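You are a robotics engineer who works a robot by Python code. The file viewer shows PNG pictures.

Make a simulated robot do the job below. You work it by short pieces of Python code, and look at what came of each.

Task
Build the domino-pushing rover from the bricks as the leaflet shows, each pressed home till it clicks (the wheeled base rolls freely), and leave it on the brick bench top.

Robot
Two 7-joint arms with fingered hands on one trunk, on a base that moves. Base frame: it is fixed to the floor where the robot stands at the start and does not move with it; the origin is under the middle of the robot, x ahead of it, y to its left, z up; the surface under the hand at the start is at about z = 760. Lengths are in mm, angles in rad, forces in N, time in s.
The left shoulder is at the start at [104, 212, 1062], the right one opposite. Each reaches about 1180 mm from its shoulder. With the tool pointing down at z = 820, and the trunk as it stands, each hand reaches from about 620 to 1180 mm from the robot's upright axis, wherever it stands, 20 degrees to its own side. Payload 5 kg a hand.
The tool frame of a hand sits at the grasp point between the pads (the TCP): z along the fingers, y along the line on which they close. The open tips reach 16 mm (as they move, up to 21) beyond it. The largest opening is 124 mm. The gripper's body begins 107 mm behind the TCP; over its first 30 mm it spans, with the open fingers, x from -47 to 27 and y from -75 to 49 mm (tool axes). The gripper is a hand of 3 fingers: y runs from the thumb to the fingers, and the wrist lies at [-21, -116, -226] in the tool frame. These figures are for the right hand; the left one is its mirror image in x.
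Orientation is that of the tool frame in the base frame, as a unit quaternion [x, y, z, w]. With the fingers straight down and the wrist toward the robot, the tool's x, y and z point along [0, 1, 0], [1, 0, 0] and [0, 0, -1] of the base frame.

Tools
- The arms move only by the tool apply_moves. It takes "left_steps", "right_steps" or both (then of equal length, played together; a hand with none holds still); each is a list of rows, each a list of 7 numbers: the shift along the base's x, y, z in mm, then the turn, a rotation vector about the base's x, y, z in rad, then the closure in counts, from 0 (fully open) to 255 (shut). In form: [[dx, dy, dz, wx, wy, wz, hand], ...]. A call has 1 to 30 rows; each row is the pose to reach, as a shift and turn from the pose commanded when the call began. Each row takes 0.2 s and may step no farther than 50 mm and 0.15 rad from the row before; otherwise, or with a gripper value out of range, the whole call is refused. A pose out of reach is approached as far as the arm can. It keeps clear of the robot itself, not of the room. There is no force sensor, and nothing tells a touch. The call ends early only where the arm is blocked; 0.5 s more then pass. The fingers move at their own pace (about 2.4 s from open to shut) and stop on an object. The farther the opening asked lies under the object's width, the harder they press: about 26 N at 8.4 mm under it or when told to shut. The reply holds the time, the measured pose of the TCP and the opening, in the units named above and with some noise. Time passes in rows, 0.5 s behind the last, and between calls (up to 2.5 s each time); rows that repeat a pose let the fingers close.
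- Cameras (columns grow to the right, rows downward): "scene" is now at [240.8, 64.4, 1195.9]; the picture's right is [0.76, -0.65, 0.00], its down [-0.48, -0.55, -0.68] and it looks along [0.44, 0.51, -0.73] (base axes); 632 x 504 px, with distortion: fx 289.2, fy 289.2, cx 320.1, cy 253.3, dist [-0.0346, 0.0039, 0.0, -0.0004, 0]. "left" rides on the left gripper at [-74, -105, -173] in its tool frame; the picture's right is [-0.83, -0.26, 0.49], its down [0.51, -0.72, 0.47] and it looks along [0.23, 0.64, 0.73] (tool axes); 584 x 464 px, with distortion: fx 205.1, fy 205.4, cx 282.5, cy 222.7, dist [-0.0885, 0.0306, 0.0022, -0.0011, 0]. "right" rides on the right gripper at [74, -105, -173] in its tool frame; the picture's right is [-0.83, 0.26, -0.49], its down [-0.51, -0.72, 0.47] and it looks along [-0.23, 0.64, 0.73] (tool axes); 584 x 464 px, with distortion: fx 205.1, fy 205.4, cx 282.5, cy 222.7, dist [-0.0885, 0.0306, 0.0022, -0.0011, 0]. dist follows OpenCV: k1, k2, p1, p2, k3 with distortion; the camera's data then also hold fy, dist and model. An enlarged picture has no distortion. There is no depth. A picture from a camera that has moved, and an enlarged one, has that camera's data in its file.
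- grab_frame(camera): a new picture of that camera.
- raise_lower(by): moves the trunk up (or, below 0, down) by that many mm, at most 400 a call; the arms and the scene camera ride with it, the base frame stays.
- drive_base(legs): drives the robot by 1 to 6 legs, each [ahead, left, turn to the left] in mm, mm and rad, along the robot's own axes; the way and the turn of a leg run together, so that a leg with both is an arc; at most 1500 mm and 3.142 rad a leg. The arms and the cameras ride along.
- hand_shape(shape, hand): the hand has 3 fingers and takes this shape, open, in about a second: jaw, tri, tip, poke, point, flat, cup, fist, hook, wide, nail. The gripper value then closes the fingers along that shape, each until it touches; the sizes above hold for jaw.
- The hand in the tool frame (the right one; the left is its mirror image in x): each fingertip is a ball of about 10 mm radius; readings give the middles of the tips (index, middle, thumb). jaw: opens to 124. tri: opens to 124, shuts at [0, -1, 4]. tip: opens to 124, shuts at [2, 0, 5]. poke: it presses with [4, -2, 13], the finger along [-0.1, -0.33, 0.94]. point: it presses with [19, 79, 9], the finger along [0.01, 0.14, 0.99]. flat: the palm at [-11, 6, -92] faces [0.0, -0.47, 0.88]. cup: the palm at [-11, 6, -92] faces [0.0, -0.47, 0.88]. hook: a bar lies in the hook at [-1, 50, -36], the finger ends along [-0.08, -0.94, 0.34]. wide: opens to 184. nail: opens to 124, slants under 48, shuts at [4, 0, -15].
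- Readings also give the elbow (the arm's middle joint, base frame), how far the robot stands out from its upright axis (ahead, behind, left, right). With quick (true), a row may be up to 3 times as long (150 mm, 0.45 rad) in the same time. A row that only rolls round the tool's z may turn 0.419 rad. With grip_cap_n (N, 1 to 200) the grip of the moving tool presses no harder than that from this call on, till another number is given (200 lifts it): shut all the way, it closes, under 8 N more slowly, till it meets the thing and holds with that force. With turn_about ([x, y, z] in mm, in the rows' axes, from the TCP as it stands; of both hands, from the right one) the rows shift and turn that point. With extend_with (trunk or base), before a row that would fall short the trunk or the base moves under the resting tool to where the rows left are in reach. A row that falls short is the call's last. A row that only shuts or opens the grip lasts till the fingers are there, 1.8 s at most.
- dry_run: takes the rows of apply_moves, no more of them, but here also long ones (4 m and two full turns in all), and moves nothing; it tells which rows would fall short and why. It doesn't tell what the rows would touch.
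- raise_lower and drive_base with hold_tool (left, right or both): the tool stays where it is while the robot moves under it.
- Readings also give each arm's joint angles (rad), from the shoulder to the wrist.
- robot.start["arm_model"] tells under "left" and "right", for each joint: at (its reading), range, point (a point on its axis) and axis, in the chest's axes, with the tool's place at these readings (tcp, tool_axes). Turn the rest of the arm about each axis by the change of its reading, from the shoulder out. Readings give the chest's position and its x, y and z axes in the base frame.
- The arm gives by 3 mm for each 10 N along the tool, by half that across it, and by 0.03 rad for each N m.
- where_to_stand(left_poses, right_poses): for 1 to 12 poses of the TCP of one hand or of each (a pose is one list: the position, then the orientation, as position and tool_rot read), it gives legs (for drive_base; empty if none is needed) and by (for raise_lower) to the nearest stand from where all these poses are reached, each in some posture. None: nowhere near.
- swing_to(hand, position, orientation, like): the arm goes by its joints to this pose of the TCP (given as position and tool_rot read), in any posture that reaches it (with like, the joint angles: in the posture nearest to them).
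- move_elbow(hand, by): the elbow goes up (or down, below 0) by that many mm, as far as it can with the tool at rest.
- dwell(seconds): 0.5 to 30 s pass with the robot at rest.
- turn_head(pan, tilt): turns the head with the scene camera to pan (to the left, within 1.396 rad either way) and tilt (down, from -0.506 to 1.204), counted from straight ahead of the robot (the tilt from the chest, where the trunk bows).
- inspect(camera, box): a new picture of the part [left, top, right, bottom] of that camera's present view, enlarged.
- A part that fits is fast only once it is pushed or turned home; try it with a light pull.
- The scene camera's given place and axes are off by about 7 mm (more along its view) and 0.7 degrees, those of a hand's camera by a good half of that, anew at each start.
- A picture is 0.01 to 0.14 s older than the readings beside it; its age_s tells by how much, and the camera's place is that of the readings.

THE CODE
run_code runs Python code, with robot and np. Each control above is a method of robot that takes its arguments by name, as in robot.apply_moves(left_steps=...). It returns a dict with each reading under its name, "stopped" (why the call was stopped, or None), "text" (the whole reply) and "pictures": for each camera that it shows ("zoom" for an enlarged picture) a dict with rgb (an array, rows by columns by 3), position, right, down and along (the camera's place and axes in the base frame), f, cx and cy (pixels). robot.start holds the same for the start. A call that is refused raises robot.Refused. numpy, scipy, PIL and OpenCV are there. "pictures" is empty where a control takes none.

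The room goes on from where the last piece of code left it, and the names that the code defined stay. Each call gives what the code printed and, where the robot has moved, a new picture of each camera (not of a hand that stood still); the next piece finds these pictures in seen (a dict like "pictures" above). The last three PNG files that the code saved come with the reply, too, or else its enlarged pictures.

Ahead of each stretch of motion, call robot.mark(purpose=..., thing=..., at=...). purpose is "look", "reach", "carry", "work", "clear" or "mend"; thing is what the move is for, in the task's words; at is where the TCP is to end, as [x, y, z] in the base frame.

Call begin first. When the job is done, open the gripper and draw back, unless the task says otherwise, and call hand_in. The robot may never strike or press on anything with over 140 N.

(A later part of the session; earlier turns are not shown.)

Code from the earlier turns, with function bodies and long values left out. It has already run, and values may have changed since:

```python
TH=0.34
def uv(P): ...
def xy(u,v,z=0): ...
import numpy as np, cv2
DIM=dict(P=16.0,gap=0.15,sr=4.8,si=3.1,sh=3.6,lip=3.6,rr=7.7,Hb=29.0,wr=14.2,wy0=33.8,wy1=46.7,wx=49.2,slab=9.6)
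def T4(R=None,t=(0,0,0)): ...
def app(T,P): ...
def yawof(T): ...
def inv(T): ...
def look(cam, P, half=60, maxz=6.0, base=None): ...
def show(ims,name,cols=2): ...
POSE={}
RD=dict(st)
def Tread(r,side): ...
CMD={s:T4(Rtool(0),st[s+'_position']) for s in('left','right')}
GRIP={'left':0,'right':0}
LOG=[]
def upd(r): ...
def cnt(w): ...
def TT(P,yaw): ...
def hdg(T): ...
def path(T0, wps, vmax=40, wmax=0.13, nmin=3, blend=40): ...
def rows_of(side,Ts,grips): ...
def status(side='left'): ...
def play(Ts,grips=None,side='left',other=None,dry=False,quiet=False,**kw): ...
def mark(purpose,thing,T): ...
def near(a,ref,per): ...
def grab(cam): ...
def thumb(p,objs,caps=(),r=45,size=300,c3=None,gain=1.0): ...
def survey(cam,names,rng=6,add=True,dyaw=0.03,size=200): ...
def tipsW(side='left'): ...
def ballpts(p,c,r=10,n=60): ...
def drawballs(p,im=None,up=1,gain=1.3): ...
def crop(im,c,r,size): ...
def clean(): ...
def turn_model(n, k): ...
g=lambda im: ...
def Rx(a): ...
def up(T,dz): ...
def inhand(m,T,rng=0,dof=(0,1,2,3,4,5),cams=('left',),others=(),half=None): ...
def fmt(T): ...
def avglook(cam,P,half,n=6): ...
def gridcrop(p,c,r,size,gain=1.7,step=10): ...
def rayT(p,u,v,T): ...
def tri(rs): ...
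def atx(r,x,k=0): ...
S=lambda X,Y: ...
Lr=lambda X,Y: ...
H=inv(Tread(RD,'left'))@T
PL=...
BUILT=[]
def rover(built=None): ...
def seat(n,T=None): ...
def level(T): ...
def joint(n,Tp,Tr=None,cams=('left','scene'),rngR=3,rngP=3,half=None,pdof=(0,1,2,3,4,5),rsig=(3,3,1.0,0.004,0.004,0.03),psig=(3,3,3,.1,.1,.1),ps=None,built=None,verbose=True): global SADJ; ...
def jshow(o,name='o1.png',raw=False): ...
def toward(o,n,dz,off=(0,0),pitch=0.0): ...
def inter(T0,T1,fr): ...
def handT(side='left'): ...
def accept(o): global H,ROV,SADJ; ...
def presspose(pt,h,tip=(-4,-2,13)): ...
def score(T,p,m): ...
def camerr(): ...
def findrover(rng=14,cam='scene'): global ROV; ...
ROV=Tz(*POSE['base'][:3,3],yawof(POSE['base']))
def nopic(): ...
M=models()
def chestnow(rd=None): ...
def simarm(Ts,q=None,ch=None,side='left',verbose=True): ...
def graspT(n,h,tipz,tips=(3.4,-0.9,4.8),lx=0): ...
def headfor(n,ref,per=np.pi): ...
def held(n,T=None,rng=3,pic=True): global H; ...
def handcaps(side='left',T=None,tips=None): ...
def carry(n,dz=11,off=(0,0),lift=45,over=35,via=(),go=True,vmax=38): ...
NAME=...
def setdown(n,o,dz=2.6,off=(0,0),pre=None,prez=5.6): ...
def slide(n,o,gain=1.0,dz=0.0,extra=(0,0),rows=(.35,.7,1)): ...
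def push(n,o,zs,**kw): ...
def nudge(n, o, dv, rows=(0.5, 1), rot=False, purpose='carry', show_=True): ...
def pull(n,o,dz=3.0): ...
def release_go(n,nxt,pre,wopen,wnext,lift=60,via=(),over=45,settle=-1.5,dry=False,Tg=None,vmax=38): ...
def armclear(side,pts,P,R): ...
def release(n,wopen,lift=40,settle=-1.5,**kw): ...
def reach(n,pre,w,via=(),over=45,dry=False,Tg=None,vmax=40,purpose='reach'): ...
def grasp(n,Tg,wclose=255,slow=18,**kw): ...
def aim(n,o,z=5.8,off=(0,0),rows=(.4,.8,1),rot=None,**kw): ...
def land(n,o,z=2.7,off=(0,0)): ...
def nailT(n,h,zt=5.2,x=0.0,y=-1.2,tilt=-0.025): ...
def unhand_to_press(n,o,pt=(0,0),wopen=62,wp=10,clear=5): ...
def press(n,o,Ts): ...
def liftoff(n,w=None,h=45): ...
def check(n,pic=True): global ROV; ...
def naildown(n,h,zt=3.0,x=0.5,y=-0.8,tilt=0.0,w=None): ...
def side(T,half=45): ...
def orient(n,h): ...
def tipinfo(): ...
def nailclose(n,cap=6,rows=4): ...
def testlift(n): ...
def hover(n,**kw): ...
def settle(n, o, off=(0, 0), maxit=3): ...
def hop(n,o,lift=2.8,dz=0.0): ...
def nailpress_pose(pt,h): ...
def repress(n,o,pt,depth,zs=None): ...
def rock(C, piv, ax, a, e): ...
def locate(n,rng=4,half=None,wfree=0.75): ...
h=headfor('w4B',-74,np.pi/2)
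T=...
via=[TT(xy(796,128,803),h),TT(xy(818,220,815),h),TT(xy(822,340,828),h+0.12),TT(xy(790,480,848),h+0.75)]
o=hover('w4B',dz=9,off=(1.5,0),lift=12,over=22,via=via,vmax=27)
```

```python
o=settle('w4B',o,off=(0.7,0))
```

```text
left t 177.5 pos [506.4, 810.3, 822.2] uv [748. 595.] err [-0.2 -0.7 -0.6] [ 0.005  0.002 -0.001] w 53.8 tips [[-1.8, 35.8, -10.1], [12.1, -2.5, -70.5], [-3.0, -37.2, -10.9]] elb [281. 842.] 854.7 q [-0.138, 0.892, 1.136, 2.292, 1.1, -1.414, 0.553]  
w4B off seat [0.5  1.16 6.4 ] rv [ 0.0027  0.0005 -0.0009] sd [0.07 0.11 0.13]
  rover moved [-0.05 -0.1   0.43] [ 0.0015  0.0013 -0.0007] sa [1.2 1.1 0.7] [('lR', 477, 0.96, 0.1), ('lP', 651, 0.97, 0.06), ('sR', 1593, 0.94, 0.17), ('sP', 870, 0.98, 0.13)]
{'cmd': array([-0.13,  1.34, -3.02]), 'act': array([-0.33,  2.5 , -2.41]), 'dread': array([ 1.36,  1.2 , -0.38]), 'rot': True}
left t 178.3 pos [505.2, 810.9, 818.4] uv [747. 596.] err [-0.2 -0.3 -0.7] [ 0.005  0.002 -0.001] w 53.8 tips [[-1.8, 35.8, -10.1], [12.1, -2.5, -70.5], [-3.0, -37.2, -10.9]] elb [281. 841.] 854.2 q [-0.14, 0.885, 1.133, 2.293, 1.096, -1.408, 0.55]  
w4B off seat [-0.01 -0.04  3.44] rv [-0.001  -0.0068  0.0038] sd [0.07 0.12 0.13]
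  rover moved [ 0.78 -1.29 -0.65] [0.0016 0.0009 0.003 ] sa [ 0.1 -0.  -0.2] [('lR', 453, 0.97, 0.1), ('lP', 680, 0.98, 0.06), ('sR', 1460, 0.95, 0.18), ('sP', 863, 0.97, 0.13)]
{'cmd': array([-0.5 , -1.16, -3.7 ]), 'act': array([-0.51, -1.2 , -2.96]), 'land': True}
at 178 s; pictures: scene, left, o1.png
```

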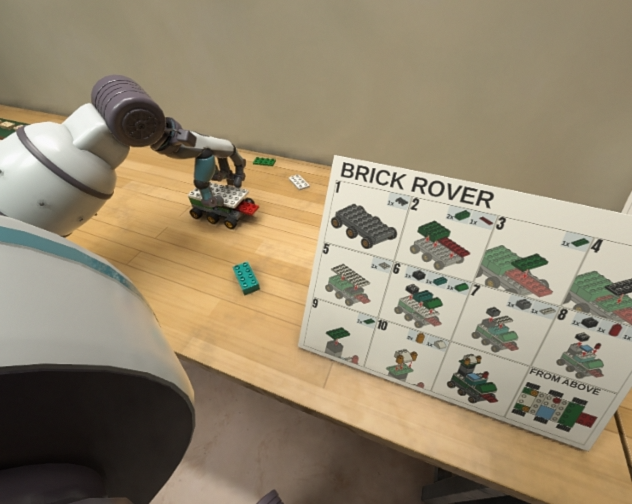

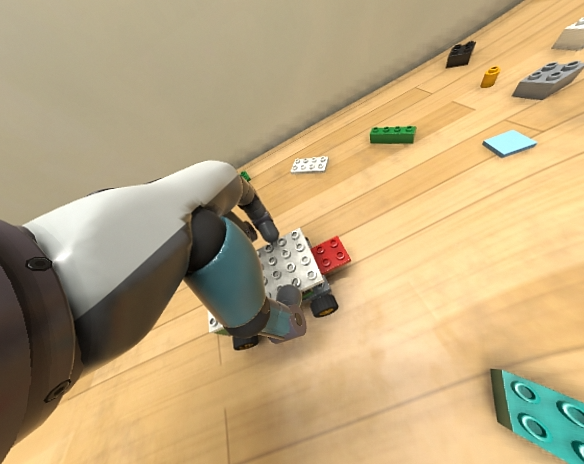

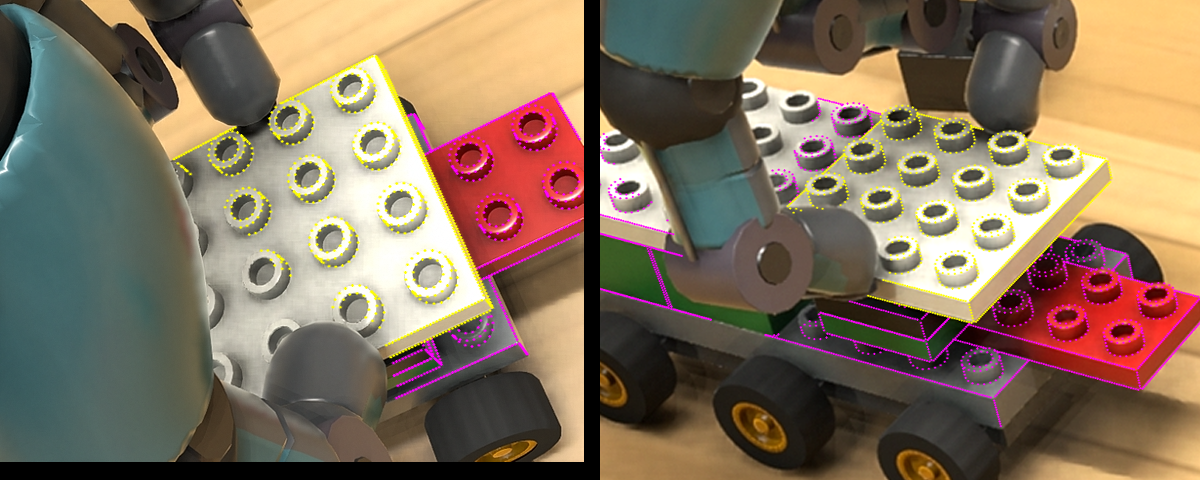

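```python
def unhand_to_press(n,o,pt=(0,0),wopen=62,wp=10,clear=8,lift=20):
    C=CMD['left'];hR=yawof(ROV)+np.pi/2;top=app(seat(n),(pt[0],pt[1],o['E'][2,3]+M[n]['h']+(DIM['sh'] if M[n]['studs'] else 0)))
    Tp0=nailpress_pose(top,hR);A=up(C,lift);B=up(Tp0,clear);B2=B.copy();B2[2,3]=max(B[2,3],A[2,3]-3)
    mark('work',NAME[n],Tp0)
    Ts=[up(C,1),up(C,5),up(C,13),A]+inter(A,B2,[.35,.7,1])+[B]
    play(Ts,[cnt(wopen)]*4+[cnt(wp)]*4,grip_cap_n=200)
    o2=relocate(n,o['E'][2,3]);top=app(seat(n),(pt[0],pt[1],o2['E'][2,3]+M[n]['h']+(DIM['sh'] if M[n]['studs'] else 0)))
    return nailpress_pose(top,hR),o2
def relocate(n,z):
    BUILT.append(n);z0=PL[n];PL[n]=(z0[0],z0[1],z0[2]+z)
    try:findrover(8)
    finally:BUILT.pop();PL[n]=z0
    o=joint(n,seat(n)@T4(None,(0,0,z)),rngR=2,rngP=2);accept(o);return o
Tp0,o=unhand_to_press('w4B',o,pt=(-1,-1))
if np.abs(o['E'][:2,3]).max()<0.5 and min(x[2] for x in o['q'])>0.8:
    Tp0=Tp0@Rx(-0.05)
    o=press('w4B',o,[up(Tp0,z) for z in(4,0,-5,-10,-15,-19,-22)])
else: jshow(o)
```

```text
left t 180.5 pos [503.7, 814.2, 826.9] uv [746. 600.] err [ 1.7 -1.1 -0.8] [0.004 0.005 0.004] w 18.3 tips [[-6.5, 15.4, -14.7], [13.0, -4.3, -57.6], [-3.0, -20.0, -17.3]] elb [294. 850.] 879.8 q [-0.182, 0.942, 1.148, 2.33, 1.019, -1.47, 0.597]  
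rover moved [-1.3 -0.5  0. ] -0.0086 [(0.16, 0.96)]
w4B off seat [-0.04  0.03  3.38] rv [-0.0002 -0.0057  0.0036] sd [0.08 0.12 0.15]
  rover moved [ 0.45 -0.19  0.77] [ 0.002   0.0004 -0.0006] sa [ 0.  -0.5  0.5] [('lR', 525, 0.98, 0.09), ('lP', 592, 0.97, 0.06), ('sR', 1705, 0.95, 0.17), ('sP', 735, 0.96, 0.12)]
left t 182.5 pos [500.9, 814.4, 810.9] uv [744. 601.] err [ 0.1 -1.4 12.5] [ 0.004 -0.011  0.004] w 10.7 tips [[-6.7, 9.9, -19.3], [13.3, -4.5, -61.9], [-3.0, -9.4, -20.1]] elb [269. 841.] 858.1 q [-0.182, 0.878, 1.114, 2.354, 0.946, -1.391, 0.583]  
w4B off seat [-0.07  0.11 -0.26] rv [ 0.0025 -0.0007  0.0007] sd [0.09 0.16 0.18]
  rover moved [-0.91  1.96 -0.4 ] [0.0021 0.0026 0.0016] sa [0.8 0.6 1. ] [('lR', 503, 0.96, 0.1), ('lP', 488, 0.98, 0.05), ('sR', 1473, 0.95, 0.15), ('sP', 565, 0.94, 0.13)]
cam-based err [1.000e-02 1.800e-01 1.307e+01]
tips on seat [[3.6, 6.2, 19.2], [-16.2, -11.0, 60.9], [0.1, -13.1, 18.8]]
at 183 s; pictures: scene, left, o1.png
```

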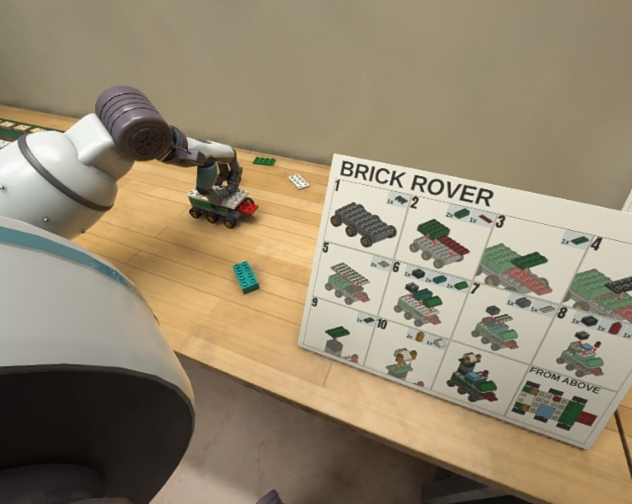

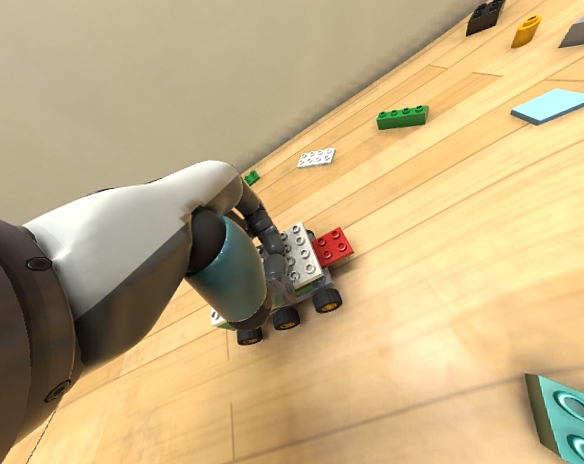

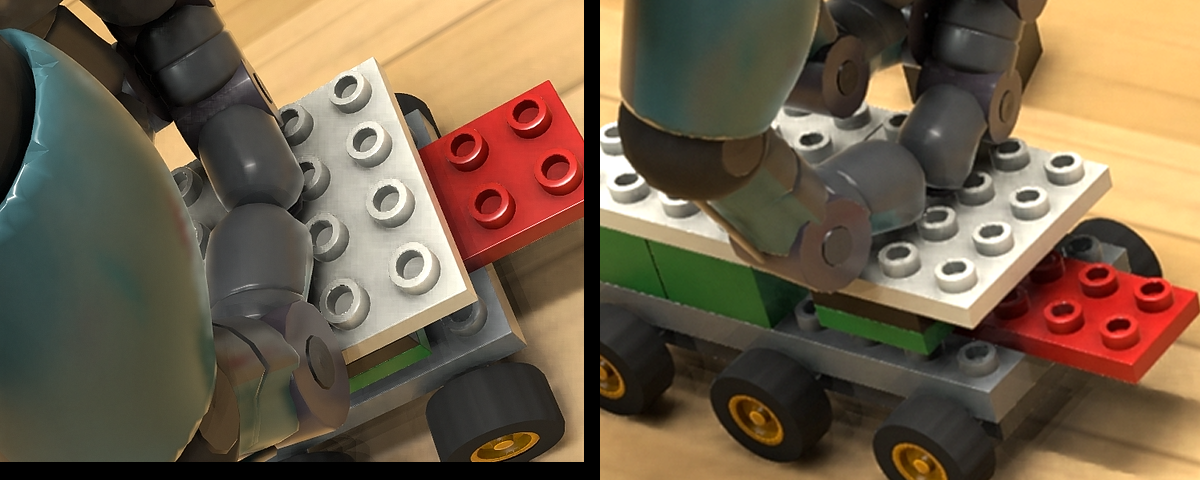

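```python
import inspect
print(DIM)
for n in PL:
    if n not in BUILT: print(n,NAME[n],{k:v for k,v in M[n].items() if k in('kind','nx','ny','h','studs')},np.round(POSE[n][:3,3],1),round(np.degrees(yawof(POSE[n])-TH),1))
status()
```

```text
{'P': 16.0, 'gap': 0.4, 'sr': 4.6, 'si': 3.0, 'sh': 4.2, 'lip': 6.4, 'rr': 7.7, 'Hb': np.float64(32.47244051756139), 'wr': 14.2, 'wy0': 33.8, 'wy1': 46.7, 'wx': 49.2, 'slab': 9.6}
w4B white 4x4 plate {'kind': 'brick', 'nx': 4, 'ny': 4, 'h': 6.4, 'studs': [(-24.0, -24.0), (-24.0, -8.0), (-24.0, 8.0), (-24.0, 24.0), (-8.0, -24.0), (-8.0, -8.0), (-8.0, 8.0), (-8.0, 24.0), (8.0, -24.0), (8.0, -8.0), (8.0, 8.0), (8.0, 24.0), (24.0, -24.0), (24.0, -8.0), (24.0, 8.0), (24.0, 24.0)]} [694.1 371.1 760. ] -164.6
kA black 2x2 brick {'kind': 'brick', 'nx': 2, 'ny': 2, 'h': 19.2, 'studs': [(-8.0, -8.0), (-8.0, 8.0), (8.0, -8.0), (8.0, 8.0)]} [597.6 929.9 760. ] 16.3
teal teal 2x4 brick {'kind': 'brick', 'nx': 2, 'ny': 4, 'h': 19.2, 'studs': [(-8.0, -24.0), (-8.0, -8.0), (-8.0, 8.0), (-8.0, 24.0), (8.0, -24.0), (8.0, -8.0), (8.0, 8.0), (8.0, 24.0)]} [390.7 634.4 760. ] -41.1
gs green slope brick {'kind': 'slope', 'nx': 2, 'ny': 4, 'h': 19.2, 'studs': [(-8.0, -24.0), (-8.0, -8.0), (-8.0, 8.0), (-8.0, 24.0)]} [722.3 645.6 760. ] -46.9
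grey grey 2x2 brick {'kind': 'brick', 'nx': 2, 'ny': 2, 'h': 19.2, 'studs': [(-8.0, -8.0), (-8.0, 8.0), (8.0, -8.0), (8.0, 8.0)]} [725.4 465.2 760. ] 6.1
wp white 2x4 plate {'kind': 'brick', 'nx': 2, 'ny': 4, 'h': 6.4, 'studs': [(-8.0, -24.0), (-8.0, -8.0), (-8.0, 8.0), (-8.0, 24.0), (8.0, -24.0), (8.0, -8.0), (8.0, 8.0), (8.0, 24.0)]} [709.5 788.3 760. ] -38.7
kB black 2x2 brick {'kind': 'brick', 'nx': 2, 'ny': 2, 'h': 19.2, 'studs': [(-8.0, -8.0), (-8.0, 8.0), (8.0, -8.0), (8.0, 8.0)]} [878.1 485.9 760. ] 37.6
tile blue tile {'kind': 'tile', 'nx': 2, 'ny': 2, 'h': 6.4, 'studs': []} [643.2 535.4 760. ] -10.6
rr red round brick {'kind': 'round', 'nx': 1, 'ny': 1, 'h': 19.2, 'studs': [(0.0, 0.0)]} [718.5 278.3 760. ] -19.5
gp2 green 2x4 plate {'kind': 'brick', 'nx': 2, 'ny': 4, 'h': 6.4, 'studs': [(-8.0, -24.0), (-8.0, -8.0), (-8.0, 8.0), (-8.0, 24.0), (8.0, -24.0), (8.0, -8.0), (8.0, 8.0), (8.0, 24.0)]} [724.8 945.8 760. ] 9.2
ws white slope brick {'kind': 'slope', 'nx': 2, 'ny': 2, 'h': 19.2, 'studs': [(-8.0, -8.0), (-8.0, 8.0)]} [793.1 396.7 760. ] -101.1
oA orange round brick {'kind': 'round', 'nx': 1, 'ny': 1, 'h': 19.2, 'studs': [(0.0, 0.0)]} [777.9 491.  760. ] -19.5
oB orange round brick {'kind': 'round', 'nx': 1, 'ny': 1, 'h': 19.2, 'studs': [(0.0, 0.0)]} [950.6 272.9 760. ] -19.5
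left t 182.5 pos [500.9, 814.4, 810.9] uv [744. 601.] err [ 0.1 -1.4 12.5] [ 0.004 -0.011  0.004] w 10.7 tips [[-6.7, 9.9, -19.3], [13.3, -4.5, -61.9], [-3.0, -9.4, -20.1]] elb [269. 841.] 858.1 q [-0.182, 0.878, 1.114, 2.354, 0.946, -1.391, 0.583]
at 183 s; pictures: none, as the robot has not moved
```

```python
liftoff('w4B',None,h=60); status(); o=check('w4B'); print(uv(ROV[:3,3]), yawof(ROV), ROV[2,3])
```

```text
left t 184.4 pos [499.7, 816.1, 869.1] uv [743. 603.] err [-1.1  0.3 -1.8] [0.    0.001 0.004] w 9.8 tips [[-5.5, 15.3, -13.6], [11.9, -4.0, -56.9], [-2.7, -16.8, -15.0]] elb [297. 850.] 878.1 q [-0.164, 0.948, 1.236, 2.353, 1.058, -1.508, 0.588]  
rover moved [-1.1 -0.2  0. ] -0.0009 [(0.18, 0.97)]
w4B off seat [-0.02  0.01 -0.15] rv [0.0025 0.0005 0.0027] sd [0.07 0.09 0.12]
  rover moved [ 0.01 -0.01  0.04] [ 0.0015  0.     -0.    ] sa [1.8 0.1 0.8] [('lR', 633, 0.97, 0.08), ('lP', 825, 0.99, 0.06), ('sR', 2035, 0.96, 0.16), ('sP', 1083, 0.99, 0.13)]
[747.16540888 629.30188127] -1.263572746103514 792.95326719418
at 184 s; pictures: scene, left, o1.png
```

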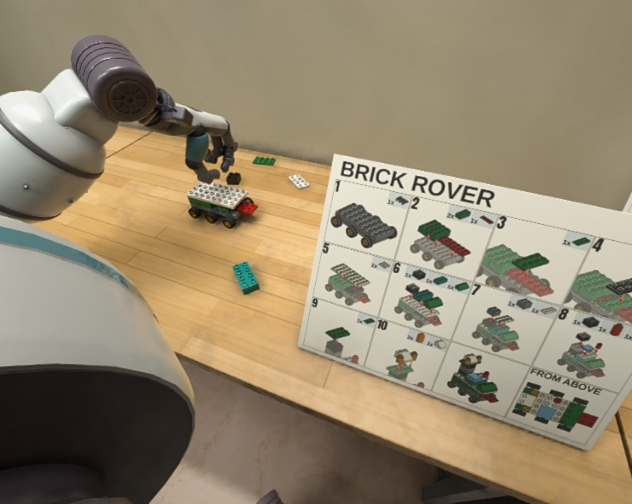

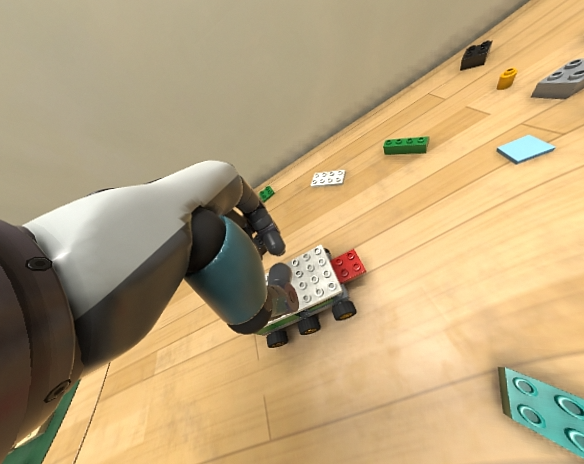

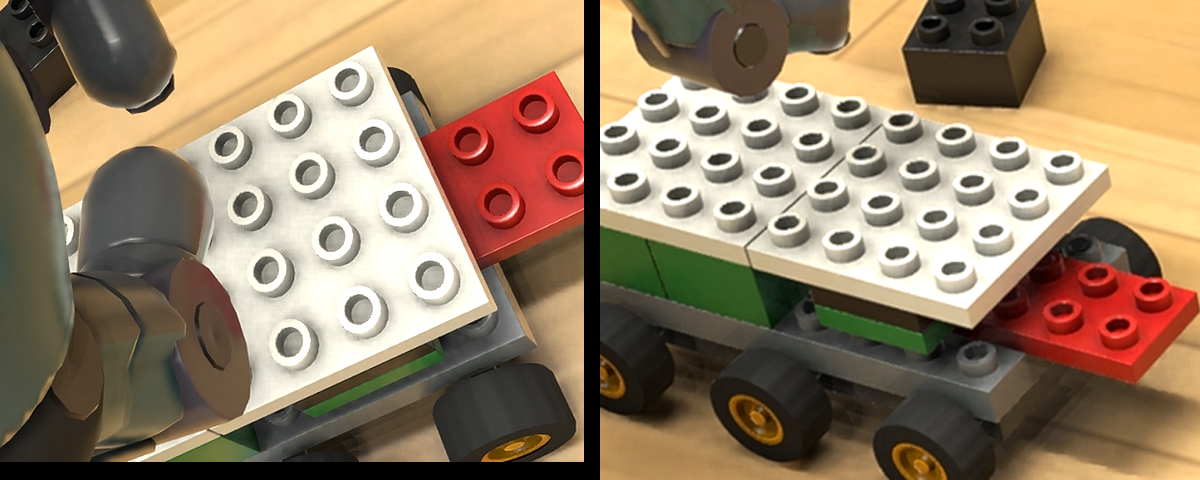

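```python
BUILT.append('w4B')
def z_(box): return robot.inspect(camera='scene',box=box)['pictures']['zoom']['rgb']
ims=[z_([380,255,485,339]),z_([455,275,560,359]),z_([527,290,632,374]),z_([295,300,400,384])]
show(ims,'o1.png',2)
ims=[z_([360,320,465,404]),z_([430,335,535,419]),z_([505,360,620,452])]
show(ims,'o2.png',2)
```

```text
at 184 s; pictures: o1.png, o2.png
```

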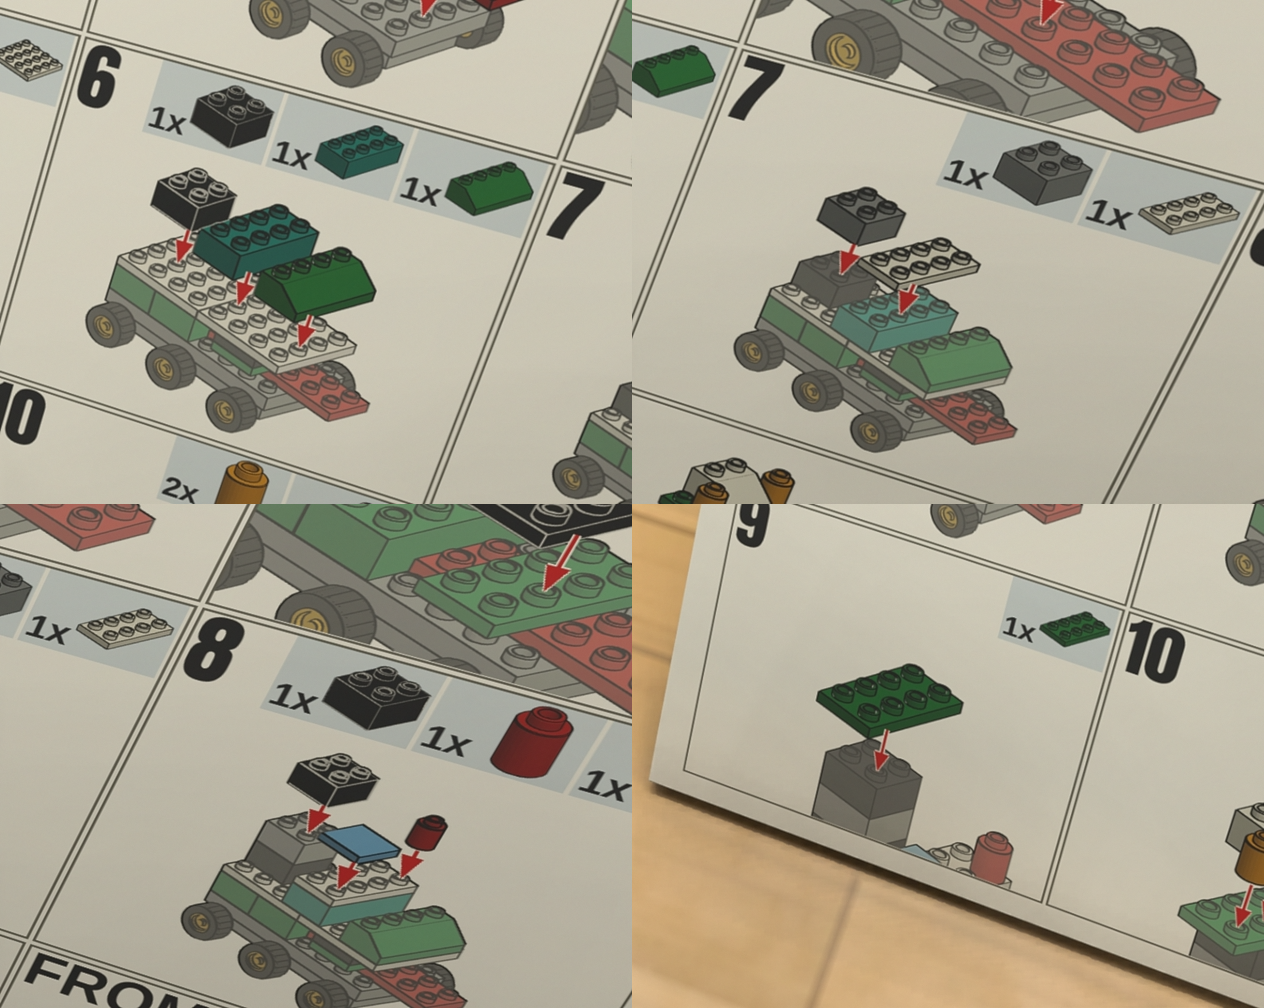

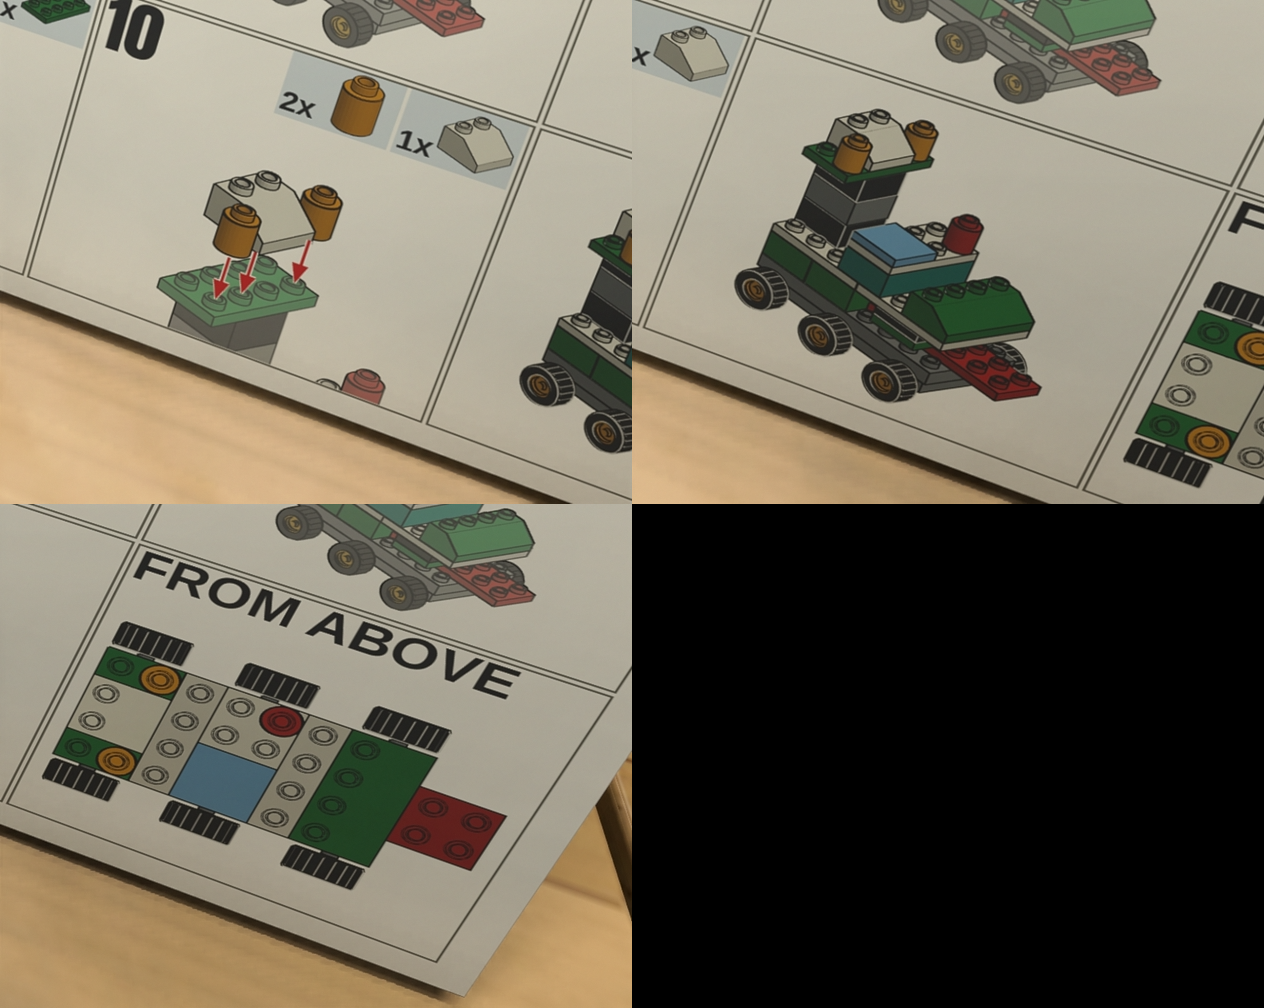

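```python
n='kA';h=headfor(n,16,np.pi/2);orient(n,h);Tg=graspT(n,h,16,tips=(3.0,-1.8,4.8))
mark('reach',NAME[n],Tg)
r=robot.hand_shape(shape='jaw',hand='left');upd(r);GRIP['left']=0
pre=up(Tg,38)
Ts=path(CMD['left'],[up(pre,48),pre],vmax=36,blend=45);simarm(Ts+[Tg])
play(Ts,cnt(48));locate(n);print(np.degrees(h-TH))
```

```text
sim: end elbow [368. 855.] 925 lowest elbow over bench 904 leaflet clear 184 err 0.0 q [-0.17  1.13  0.97  1.98  0.86 -1.33  0.83]
left t 187.8 pos [602.1, 929.0, 821.0] uv [877. 675.] err [1.3 0.4 2.2] [-0.002  0.001 -0.   ] w 48.2 tips [[-8.8, 34.1, 4.2], [15.8, 34.1, 5.4], [-0.4, -35.3, 4.1]] elb [380. 853.] 929.9 q [-0.134, 1.148, 1.016, 1.986, 0.901, -1.403, 0.805]  
kA shift [-0.2 -1.5] 0.0 [(0.09, 0.95)] free z 1.1
16.280005752750135
at 188 s; pictures: scene, left, o1.png
```

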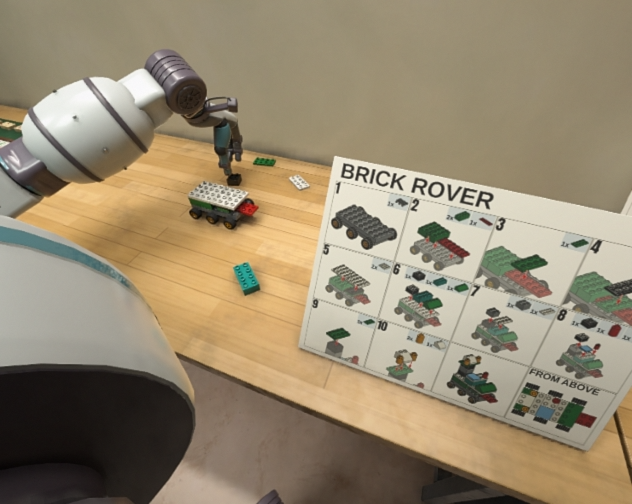

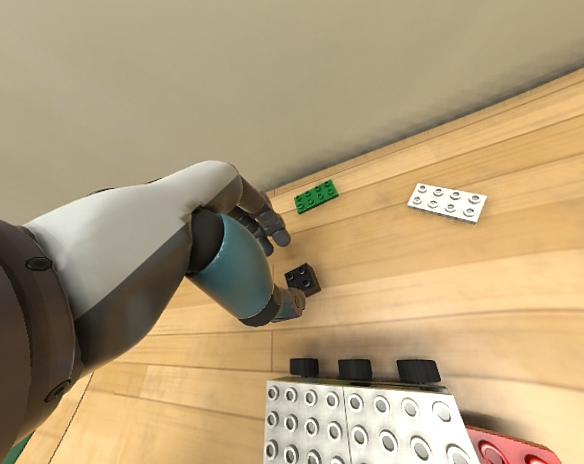

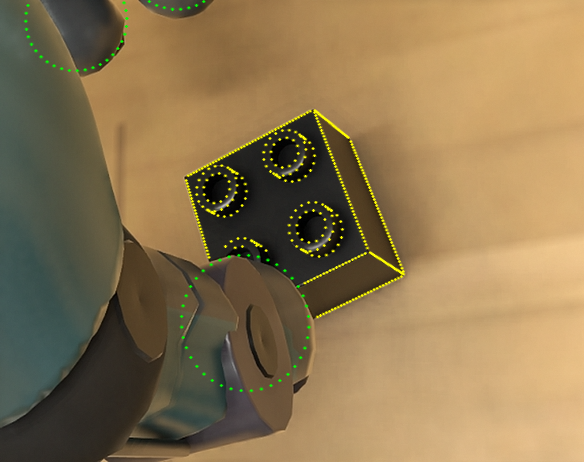

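```python
h=headfor(n,16,np.pi/2);Tg=graspT(n,h,15.5,tips=(3.2,-1.2,4.8));T=grasp(n,Tg);tipinfo();camerr();print(np.round(app(inv(H),np.array(RD['left_fingertips'])),1))
```

```text
left t 190.3 pos [600.8, 925.8, 781.1] uv [875. 672.] err [ 0.6 -0.7  0.8] [-0.002  0.001 -0.001] w 25.4 tips [[-7.5, 21.1, 5.3], [15.5, 22.7, 5.6], [0.5, -23.7, 2.6]] elb [370. 853.] 926.3 q [-0.171, 1.133, 0.972, 1.986, 0.866, -1.332, 0.838]  
kA world [595.27 928.2  759.97] rv [-0.0077  0.0197 -0.9482] in hand [ 2.86 -1.66 21.51] rv [0.0118 0.0143 0.0033] [(0.04, 0.96)]
index, thumb on part [[10.0, 22.6, 16.6], [2.2, -22.3, 18.7]]
cam-based err [-1.88  0.39  1.18]
[[ 10.   22.6  16.6]
 [-13.   24.1  16. ]
 [  2.2 -22.3  18.7]]
at 190 s; pictures: scene, left, o1.png
```

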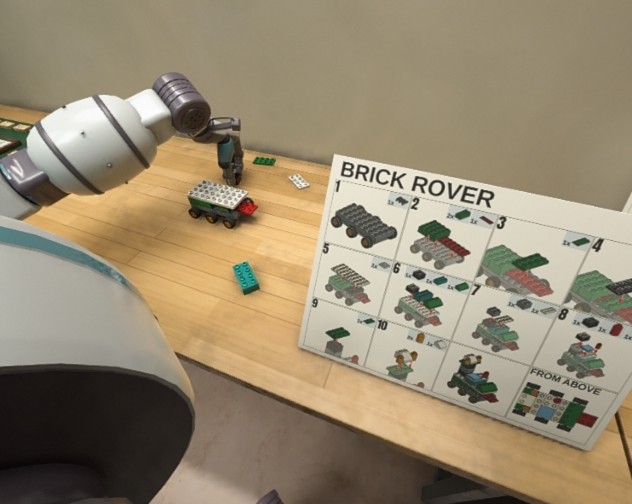

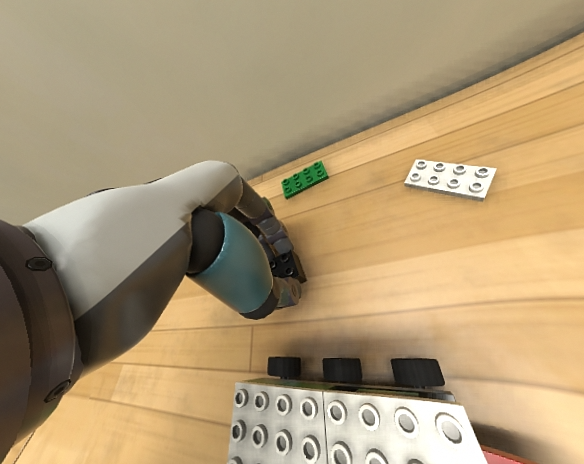

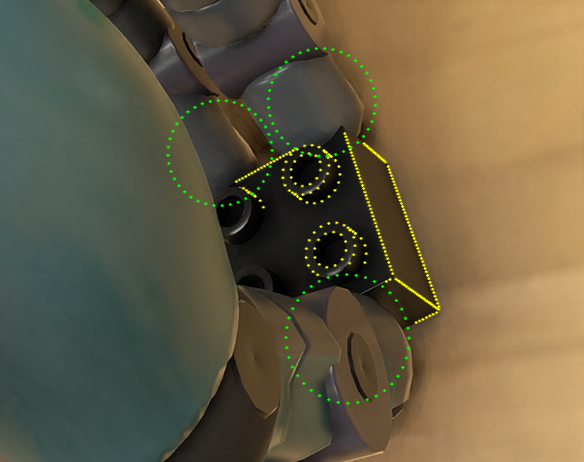

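```python
side(T);print([ (l['t'],l['left_width']) for l in LOG if 55<l['left_width']<64][:12])
```

```text
[(65.2, 57.7), (89.6, 55.1), (95.0, 55.2), (96.4, 58.6), (100.9, 57.5), (102.2, 55.6), (103.5, 55.4), (106.9, 55.2), (108.0, 55.2), (108.7, 55.2), (115.9, 55.8), (118.6, 57.8)]
at 190 s; pictures: o1.png
```

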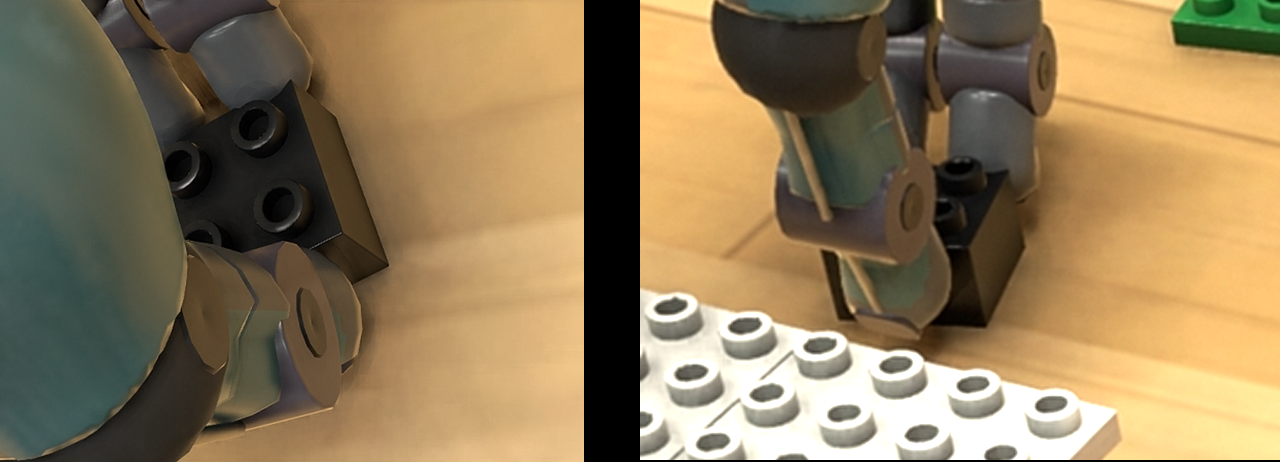

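```python
o=hover(n,lift=75,over=28,dz=9,vmax=32);jshow(o)
```

```text
sim: end elbow [269. 845.] 864 lowest elbow over bench 914 leaflet clear 250 err 0.0 q [-0.17  0.88  1.28  2.21  1.12 -1.47  0.39]
left t 192.8 pos [483.4, 888.1, 847.7] uv [752. 676.] err [ 1.3  1.9 -1.4] [ 0.003  0.006 -0.001] w 24.5 tips [[-7.5, 21.1, 5.3], [15.0, 21.9, 5.2], [0.1, -23.6, 4.2]] elb [271. 846.] 867.3 q [-0.176, 0.88, 1.274, 2.211, 1.114, -1.47, 0.386]  
kA off seat [-0.48  0.64  8.86] rv [-0.0021 -0.0065 -0.0073] sd [0.13 0.21 0.2 ]
  rover moved [-1.69  0.02 -0.36] [0.0043 0.0036 0.0035] sa [0.9 0.9 1.1] [('lR', 1286, 0.97, 0.07), ('lP', 212, 0.92, 0.08), ('sR', 3072, 0.97, 0.15), ('sP', 271, 0.91, 0.12)]
in hand [ 2.42 -1.9  21.47] rv [0.0066 0.0051 0.0091]
at 193 s; pictures: scene, left, o1.png
```

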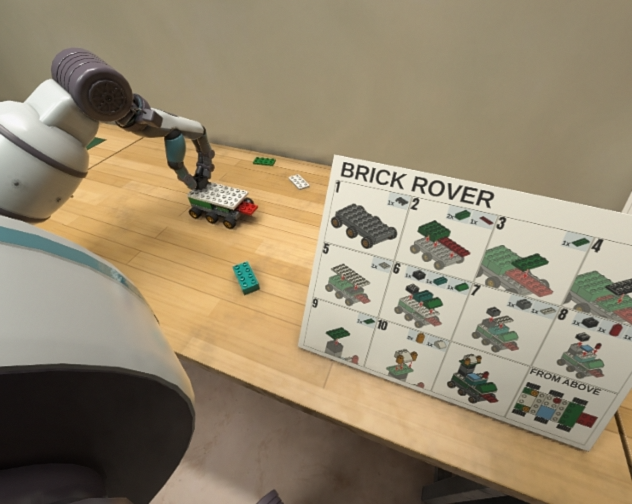

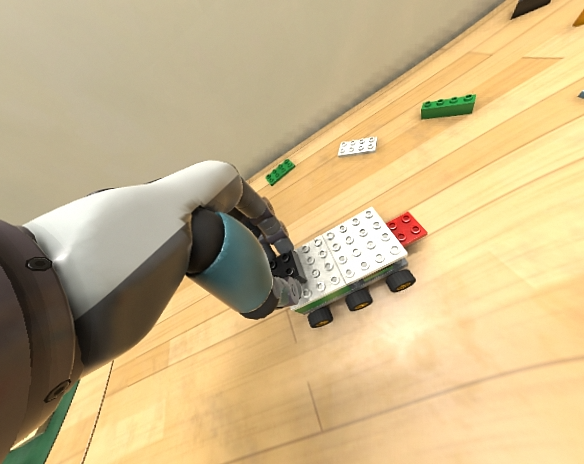

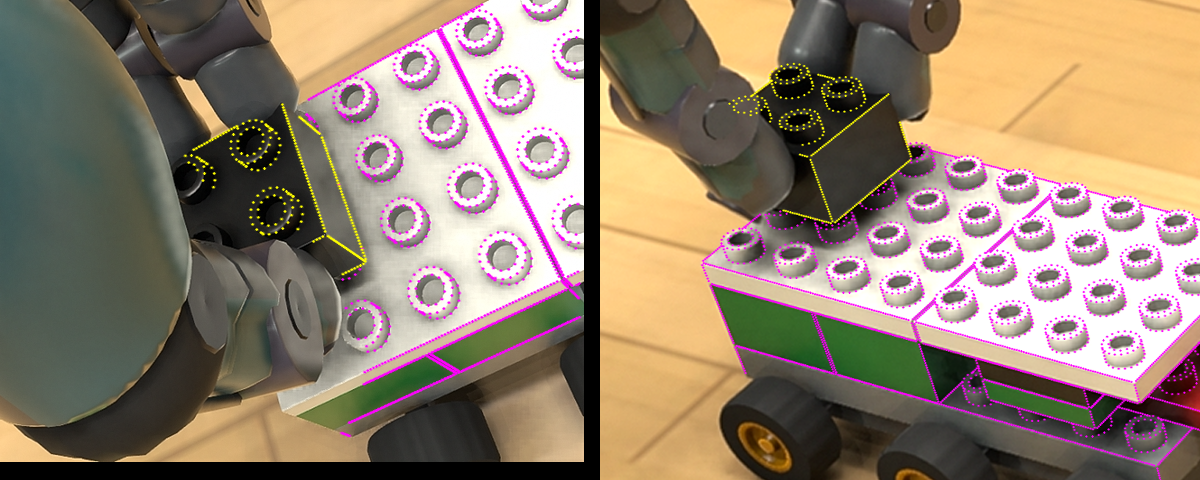

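```python
o=settle(n,o)
```

```text
left t 193.6 pos [480.2, 885.4, 846.0] uv [748. 675.] err [-1.5 -0.2 -0.1] [ 0.003  0.006 -0.001] w 24.5 tips [[-7.5, 21.1, 5.3], [15.0, 21.9, 5.2], [0.1, -23.6, 4.2]] elb [269. 849.] 865.3 q [-0.176, 0.874, 1.269, 2.218, 1.11, -1.466, 0.389]  
kA off seat [ 1.44 -1.12  6.46] rv [-0.0014 -0.006  -0.0085] sd [0.12 0.21 0.2 ]
  rover moved [ 0.1   0.67 -0.74] [ 0.004   0.0036 -0.0009] sa [1.5 1.  0.4] [('lR', 1190, 0.96, 0.08), ('lP', 212, 0.93, 0.07), ('sR', 3009, 0.96, 0.16), ('sP', 247, 0.83, 0.15)]
{'cmd': array([ 0.48, -0.64, -3.06]), 'act': array([ 1.92, -1.75, -2.4 ]), 'dread': array([ 1.11, -3.23,  1.36]), 'rot': False}
left t 194.6 pos [480.7, 887.4, 842.4] uv [749. 676.] err [-1.6  0.1  0.1] [0.003 0.006 0.   ] w 24.6 tips [[-7.5, 21.1, 5.3], [15.0, 21.9, 5.2], [0.1, -23.6, 4.2]] elb [265. 845.] 862.3 q [-0.176, 0.871, 1.265, 2.213, 1.107, -1.461, 0.384]  
kA off seat [0.11 0.06 3.5 ] rv [-0.0005 -0.0074 -0.0031] sd [0.11 0.22 0.2 ]
  rover moved [-0.69 -1.33  0.96] [0.0034 0.0032 0.0017] sa [0.5 1.  1. ] [('lR', 1242, 0.99, 0.06), ('lP', 207, 0.9, 0.06), ('sR', 2972, 0.96, 0.15), ('sP', 248, 0.82, 0.15)]
{'cmd': array([-1.44,  1.12, -3.76]), 'act': array([-1.33,  1.17, -2.96]), 'land': True}
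at 195 s; pictures: scene, left, o1.png
```

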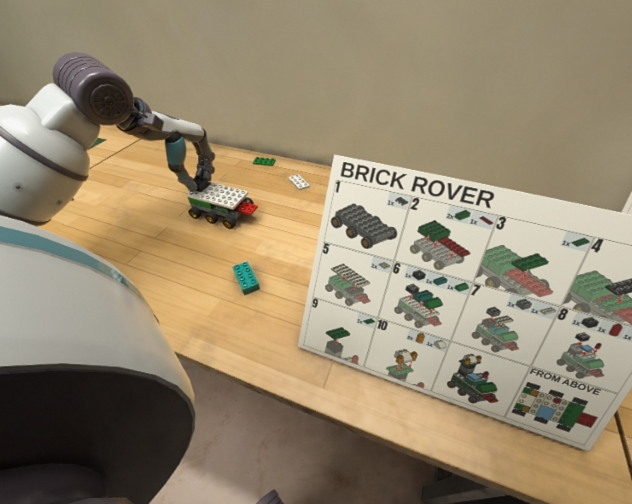

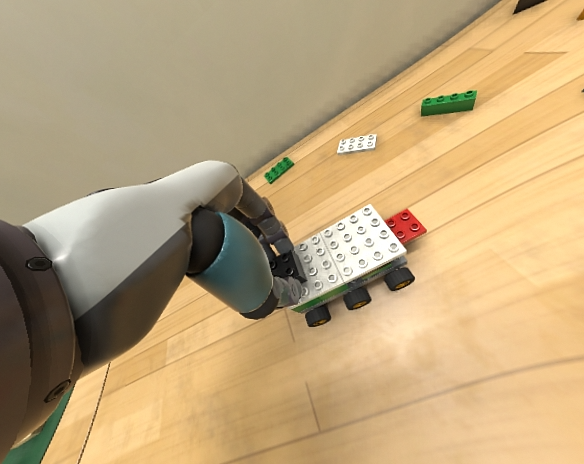

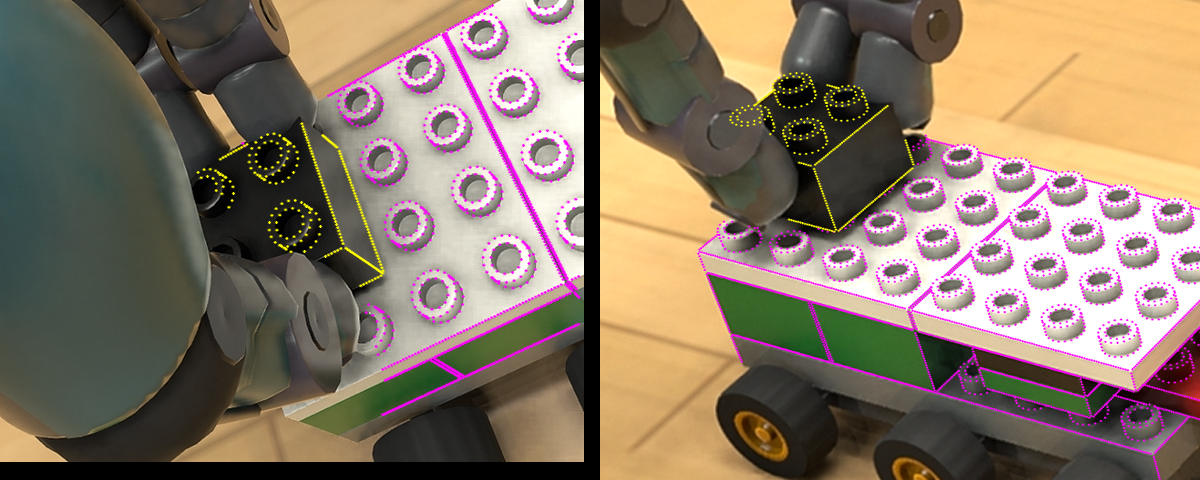

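```python
o=push(n,o,(-2,-5,-8,-11,-13));tipinfo()
```

```text
left t 196.1 pos [482.4, 885.8, 837.2] uv [750. 674.] err [ 0.1 -1.5  7.9] [ 0.003  0.006 -0.001] w 25.3 tips [[-7.5, 21.1, 5.3], [14.9, 22.1, 2.9], [-0.9, -24.0, 2.7]] elb [264. 845.] 862.1 q [-0.176, 0.867, 1.251, 2.211, 1.1, -1.45, 0.382]  
kA off seat [ 0.17 -0.04  0.09] rv [-0.0015  0.0012  0.001 ] sd [0.11 0.21 0.21]
  rover moved [ 1.05 -0.4  -0.27] [0.0035 0.0028 0.0025] sa [0.2 0.8 0.9] [('lR', 1159, 0.97, 0.07), ('lP', 202, 0.93, 0.06), ('sR', 2934, 0.96, 0.15), ('sP', 237, 0.87, 0.17)]
cam-based err [-1.69 -0.22  9.59]
in hand [ 2.45 -1.84 20.48] rv [ 0.0051  0.0132 -0.0053]
index, thumb on part [[9.9, 22.8, 15.4], [3.0, -22.3, 17.7]]
at 196 s; pictures: scene, left, o1.png
```

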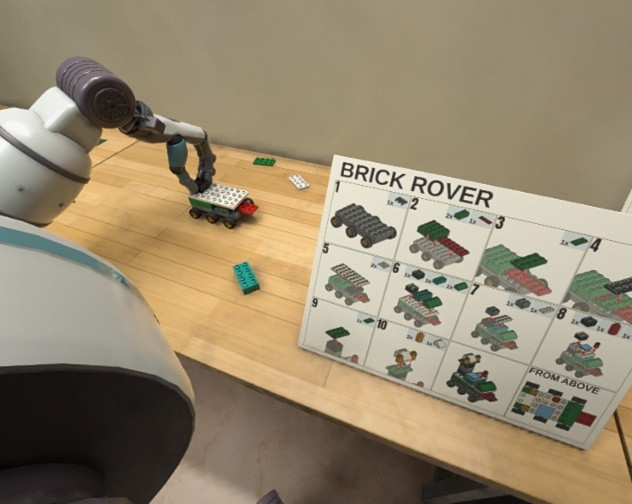

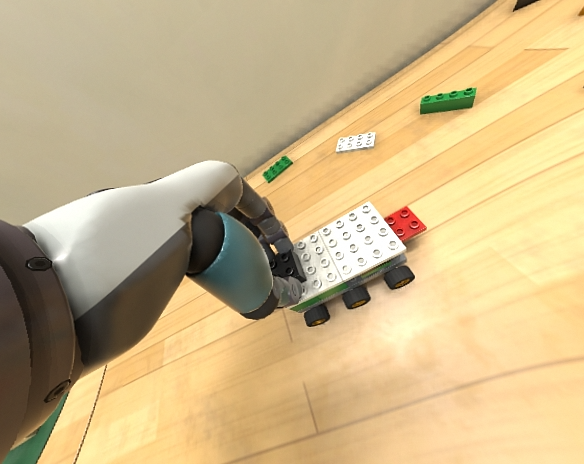

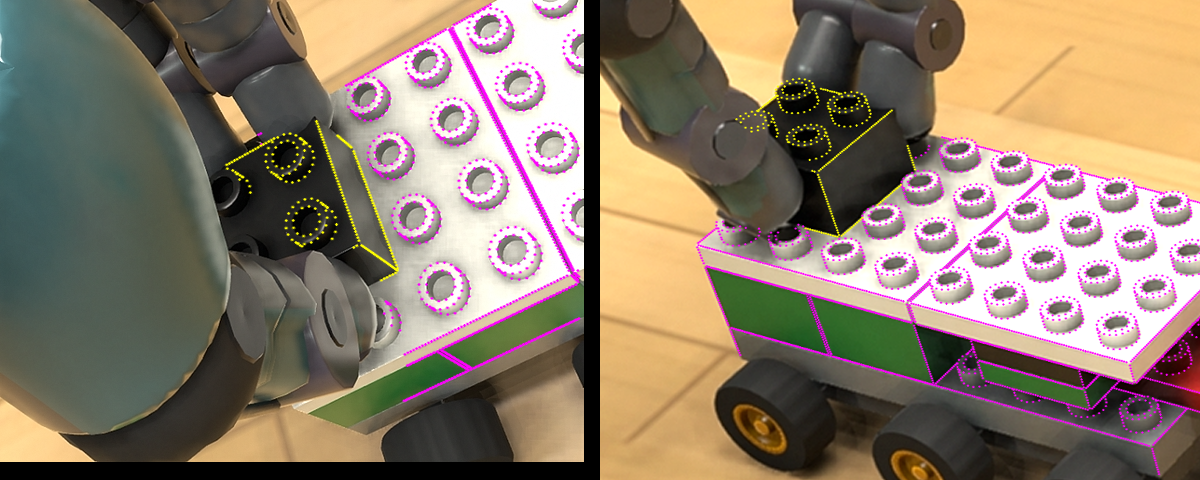

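```python
Tn,o2=pull(n,o,3.0)
```

```text
left t 197.5 pos [482.0, 886.9, 839.7] uv [750. 675.] err [-0.3 -0.4 -1.3] [ 0.003  0.006 -0.001] w 24.6 tips [[-7.5, 21.1, 5.3], [14.9, 22.1, 2.9], [-0.8, -23.4, 4.1]] elb [268. 845.] 862.3 q [-0.175, 0.869, 1.258, 2.215, 1.101, -1.457, 0.386]  
kA off seat [ 0.1   0.04 -0.02] rv [-0.0013 -0.0017  0.0009] sd [0.11 0.21 0.22]
  rover moved [-1.22  0.95 -1.32] [ 0.0062  0.017  -0.0011] sa [0.7 0.7 1.3] [('lR', 1201, 0.97, 0.06), ('lP', 211, 0.95, 0.06), ('sR', 2931, 0.96, 0.14), ('sP', 235, 0.85, 0.17)]
rover lifted by 0.8
at 198 s; pictures: scene, o1.png
```

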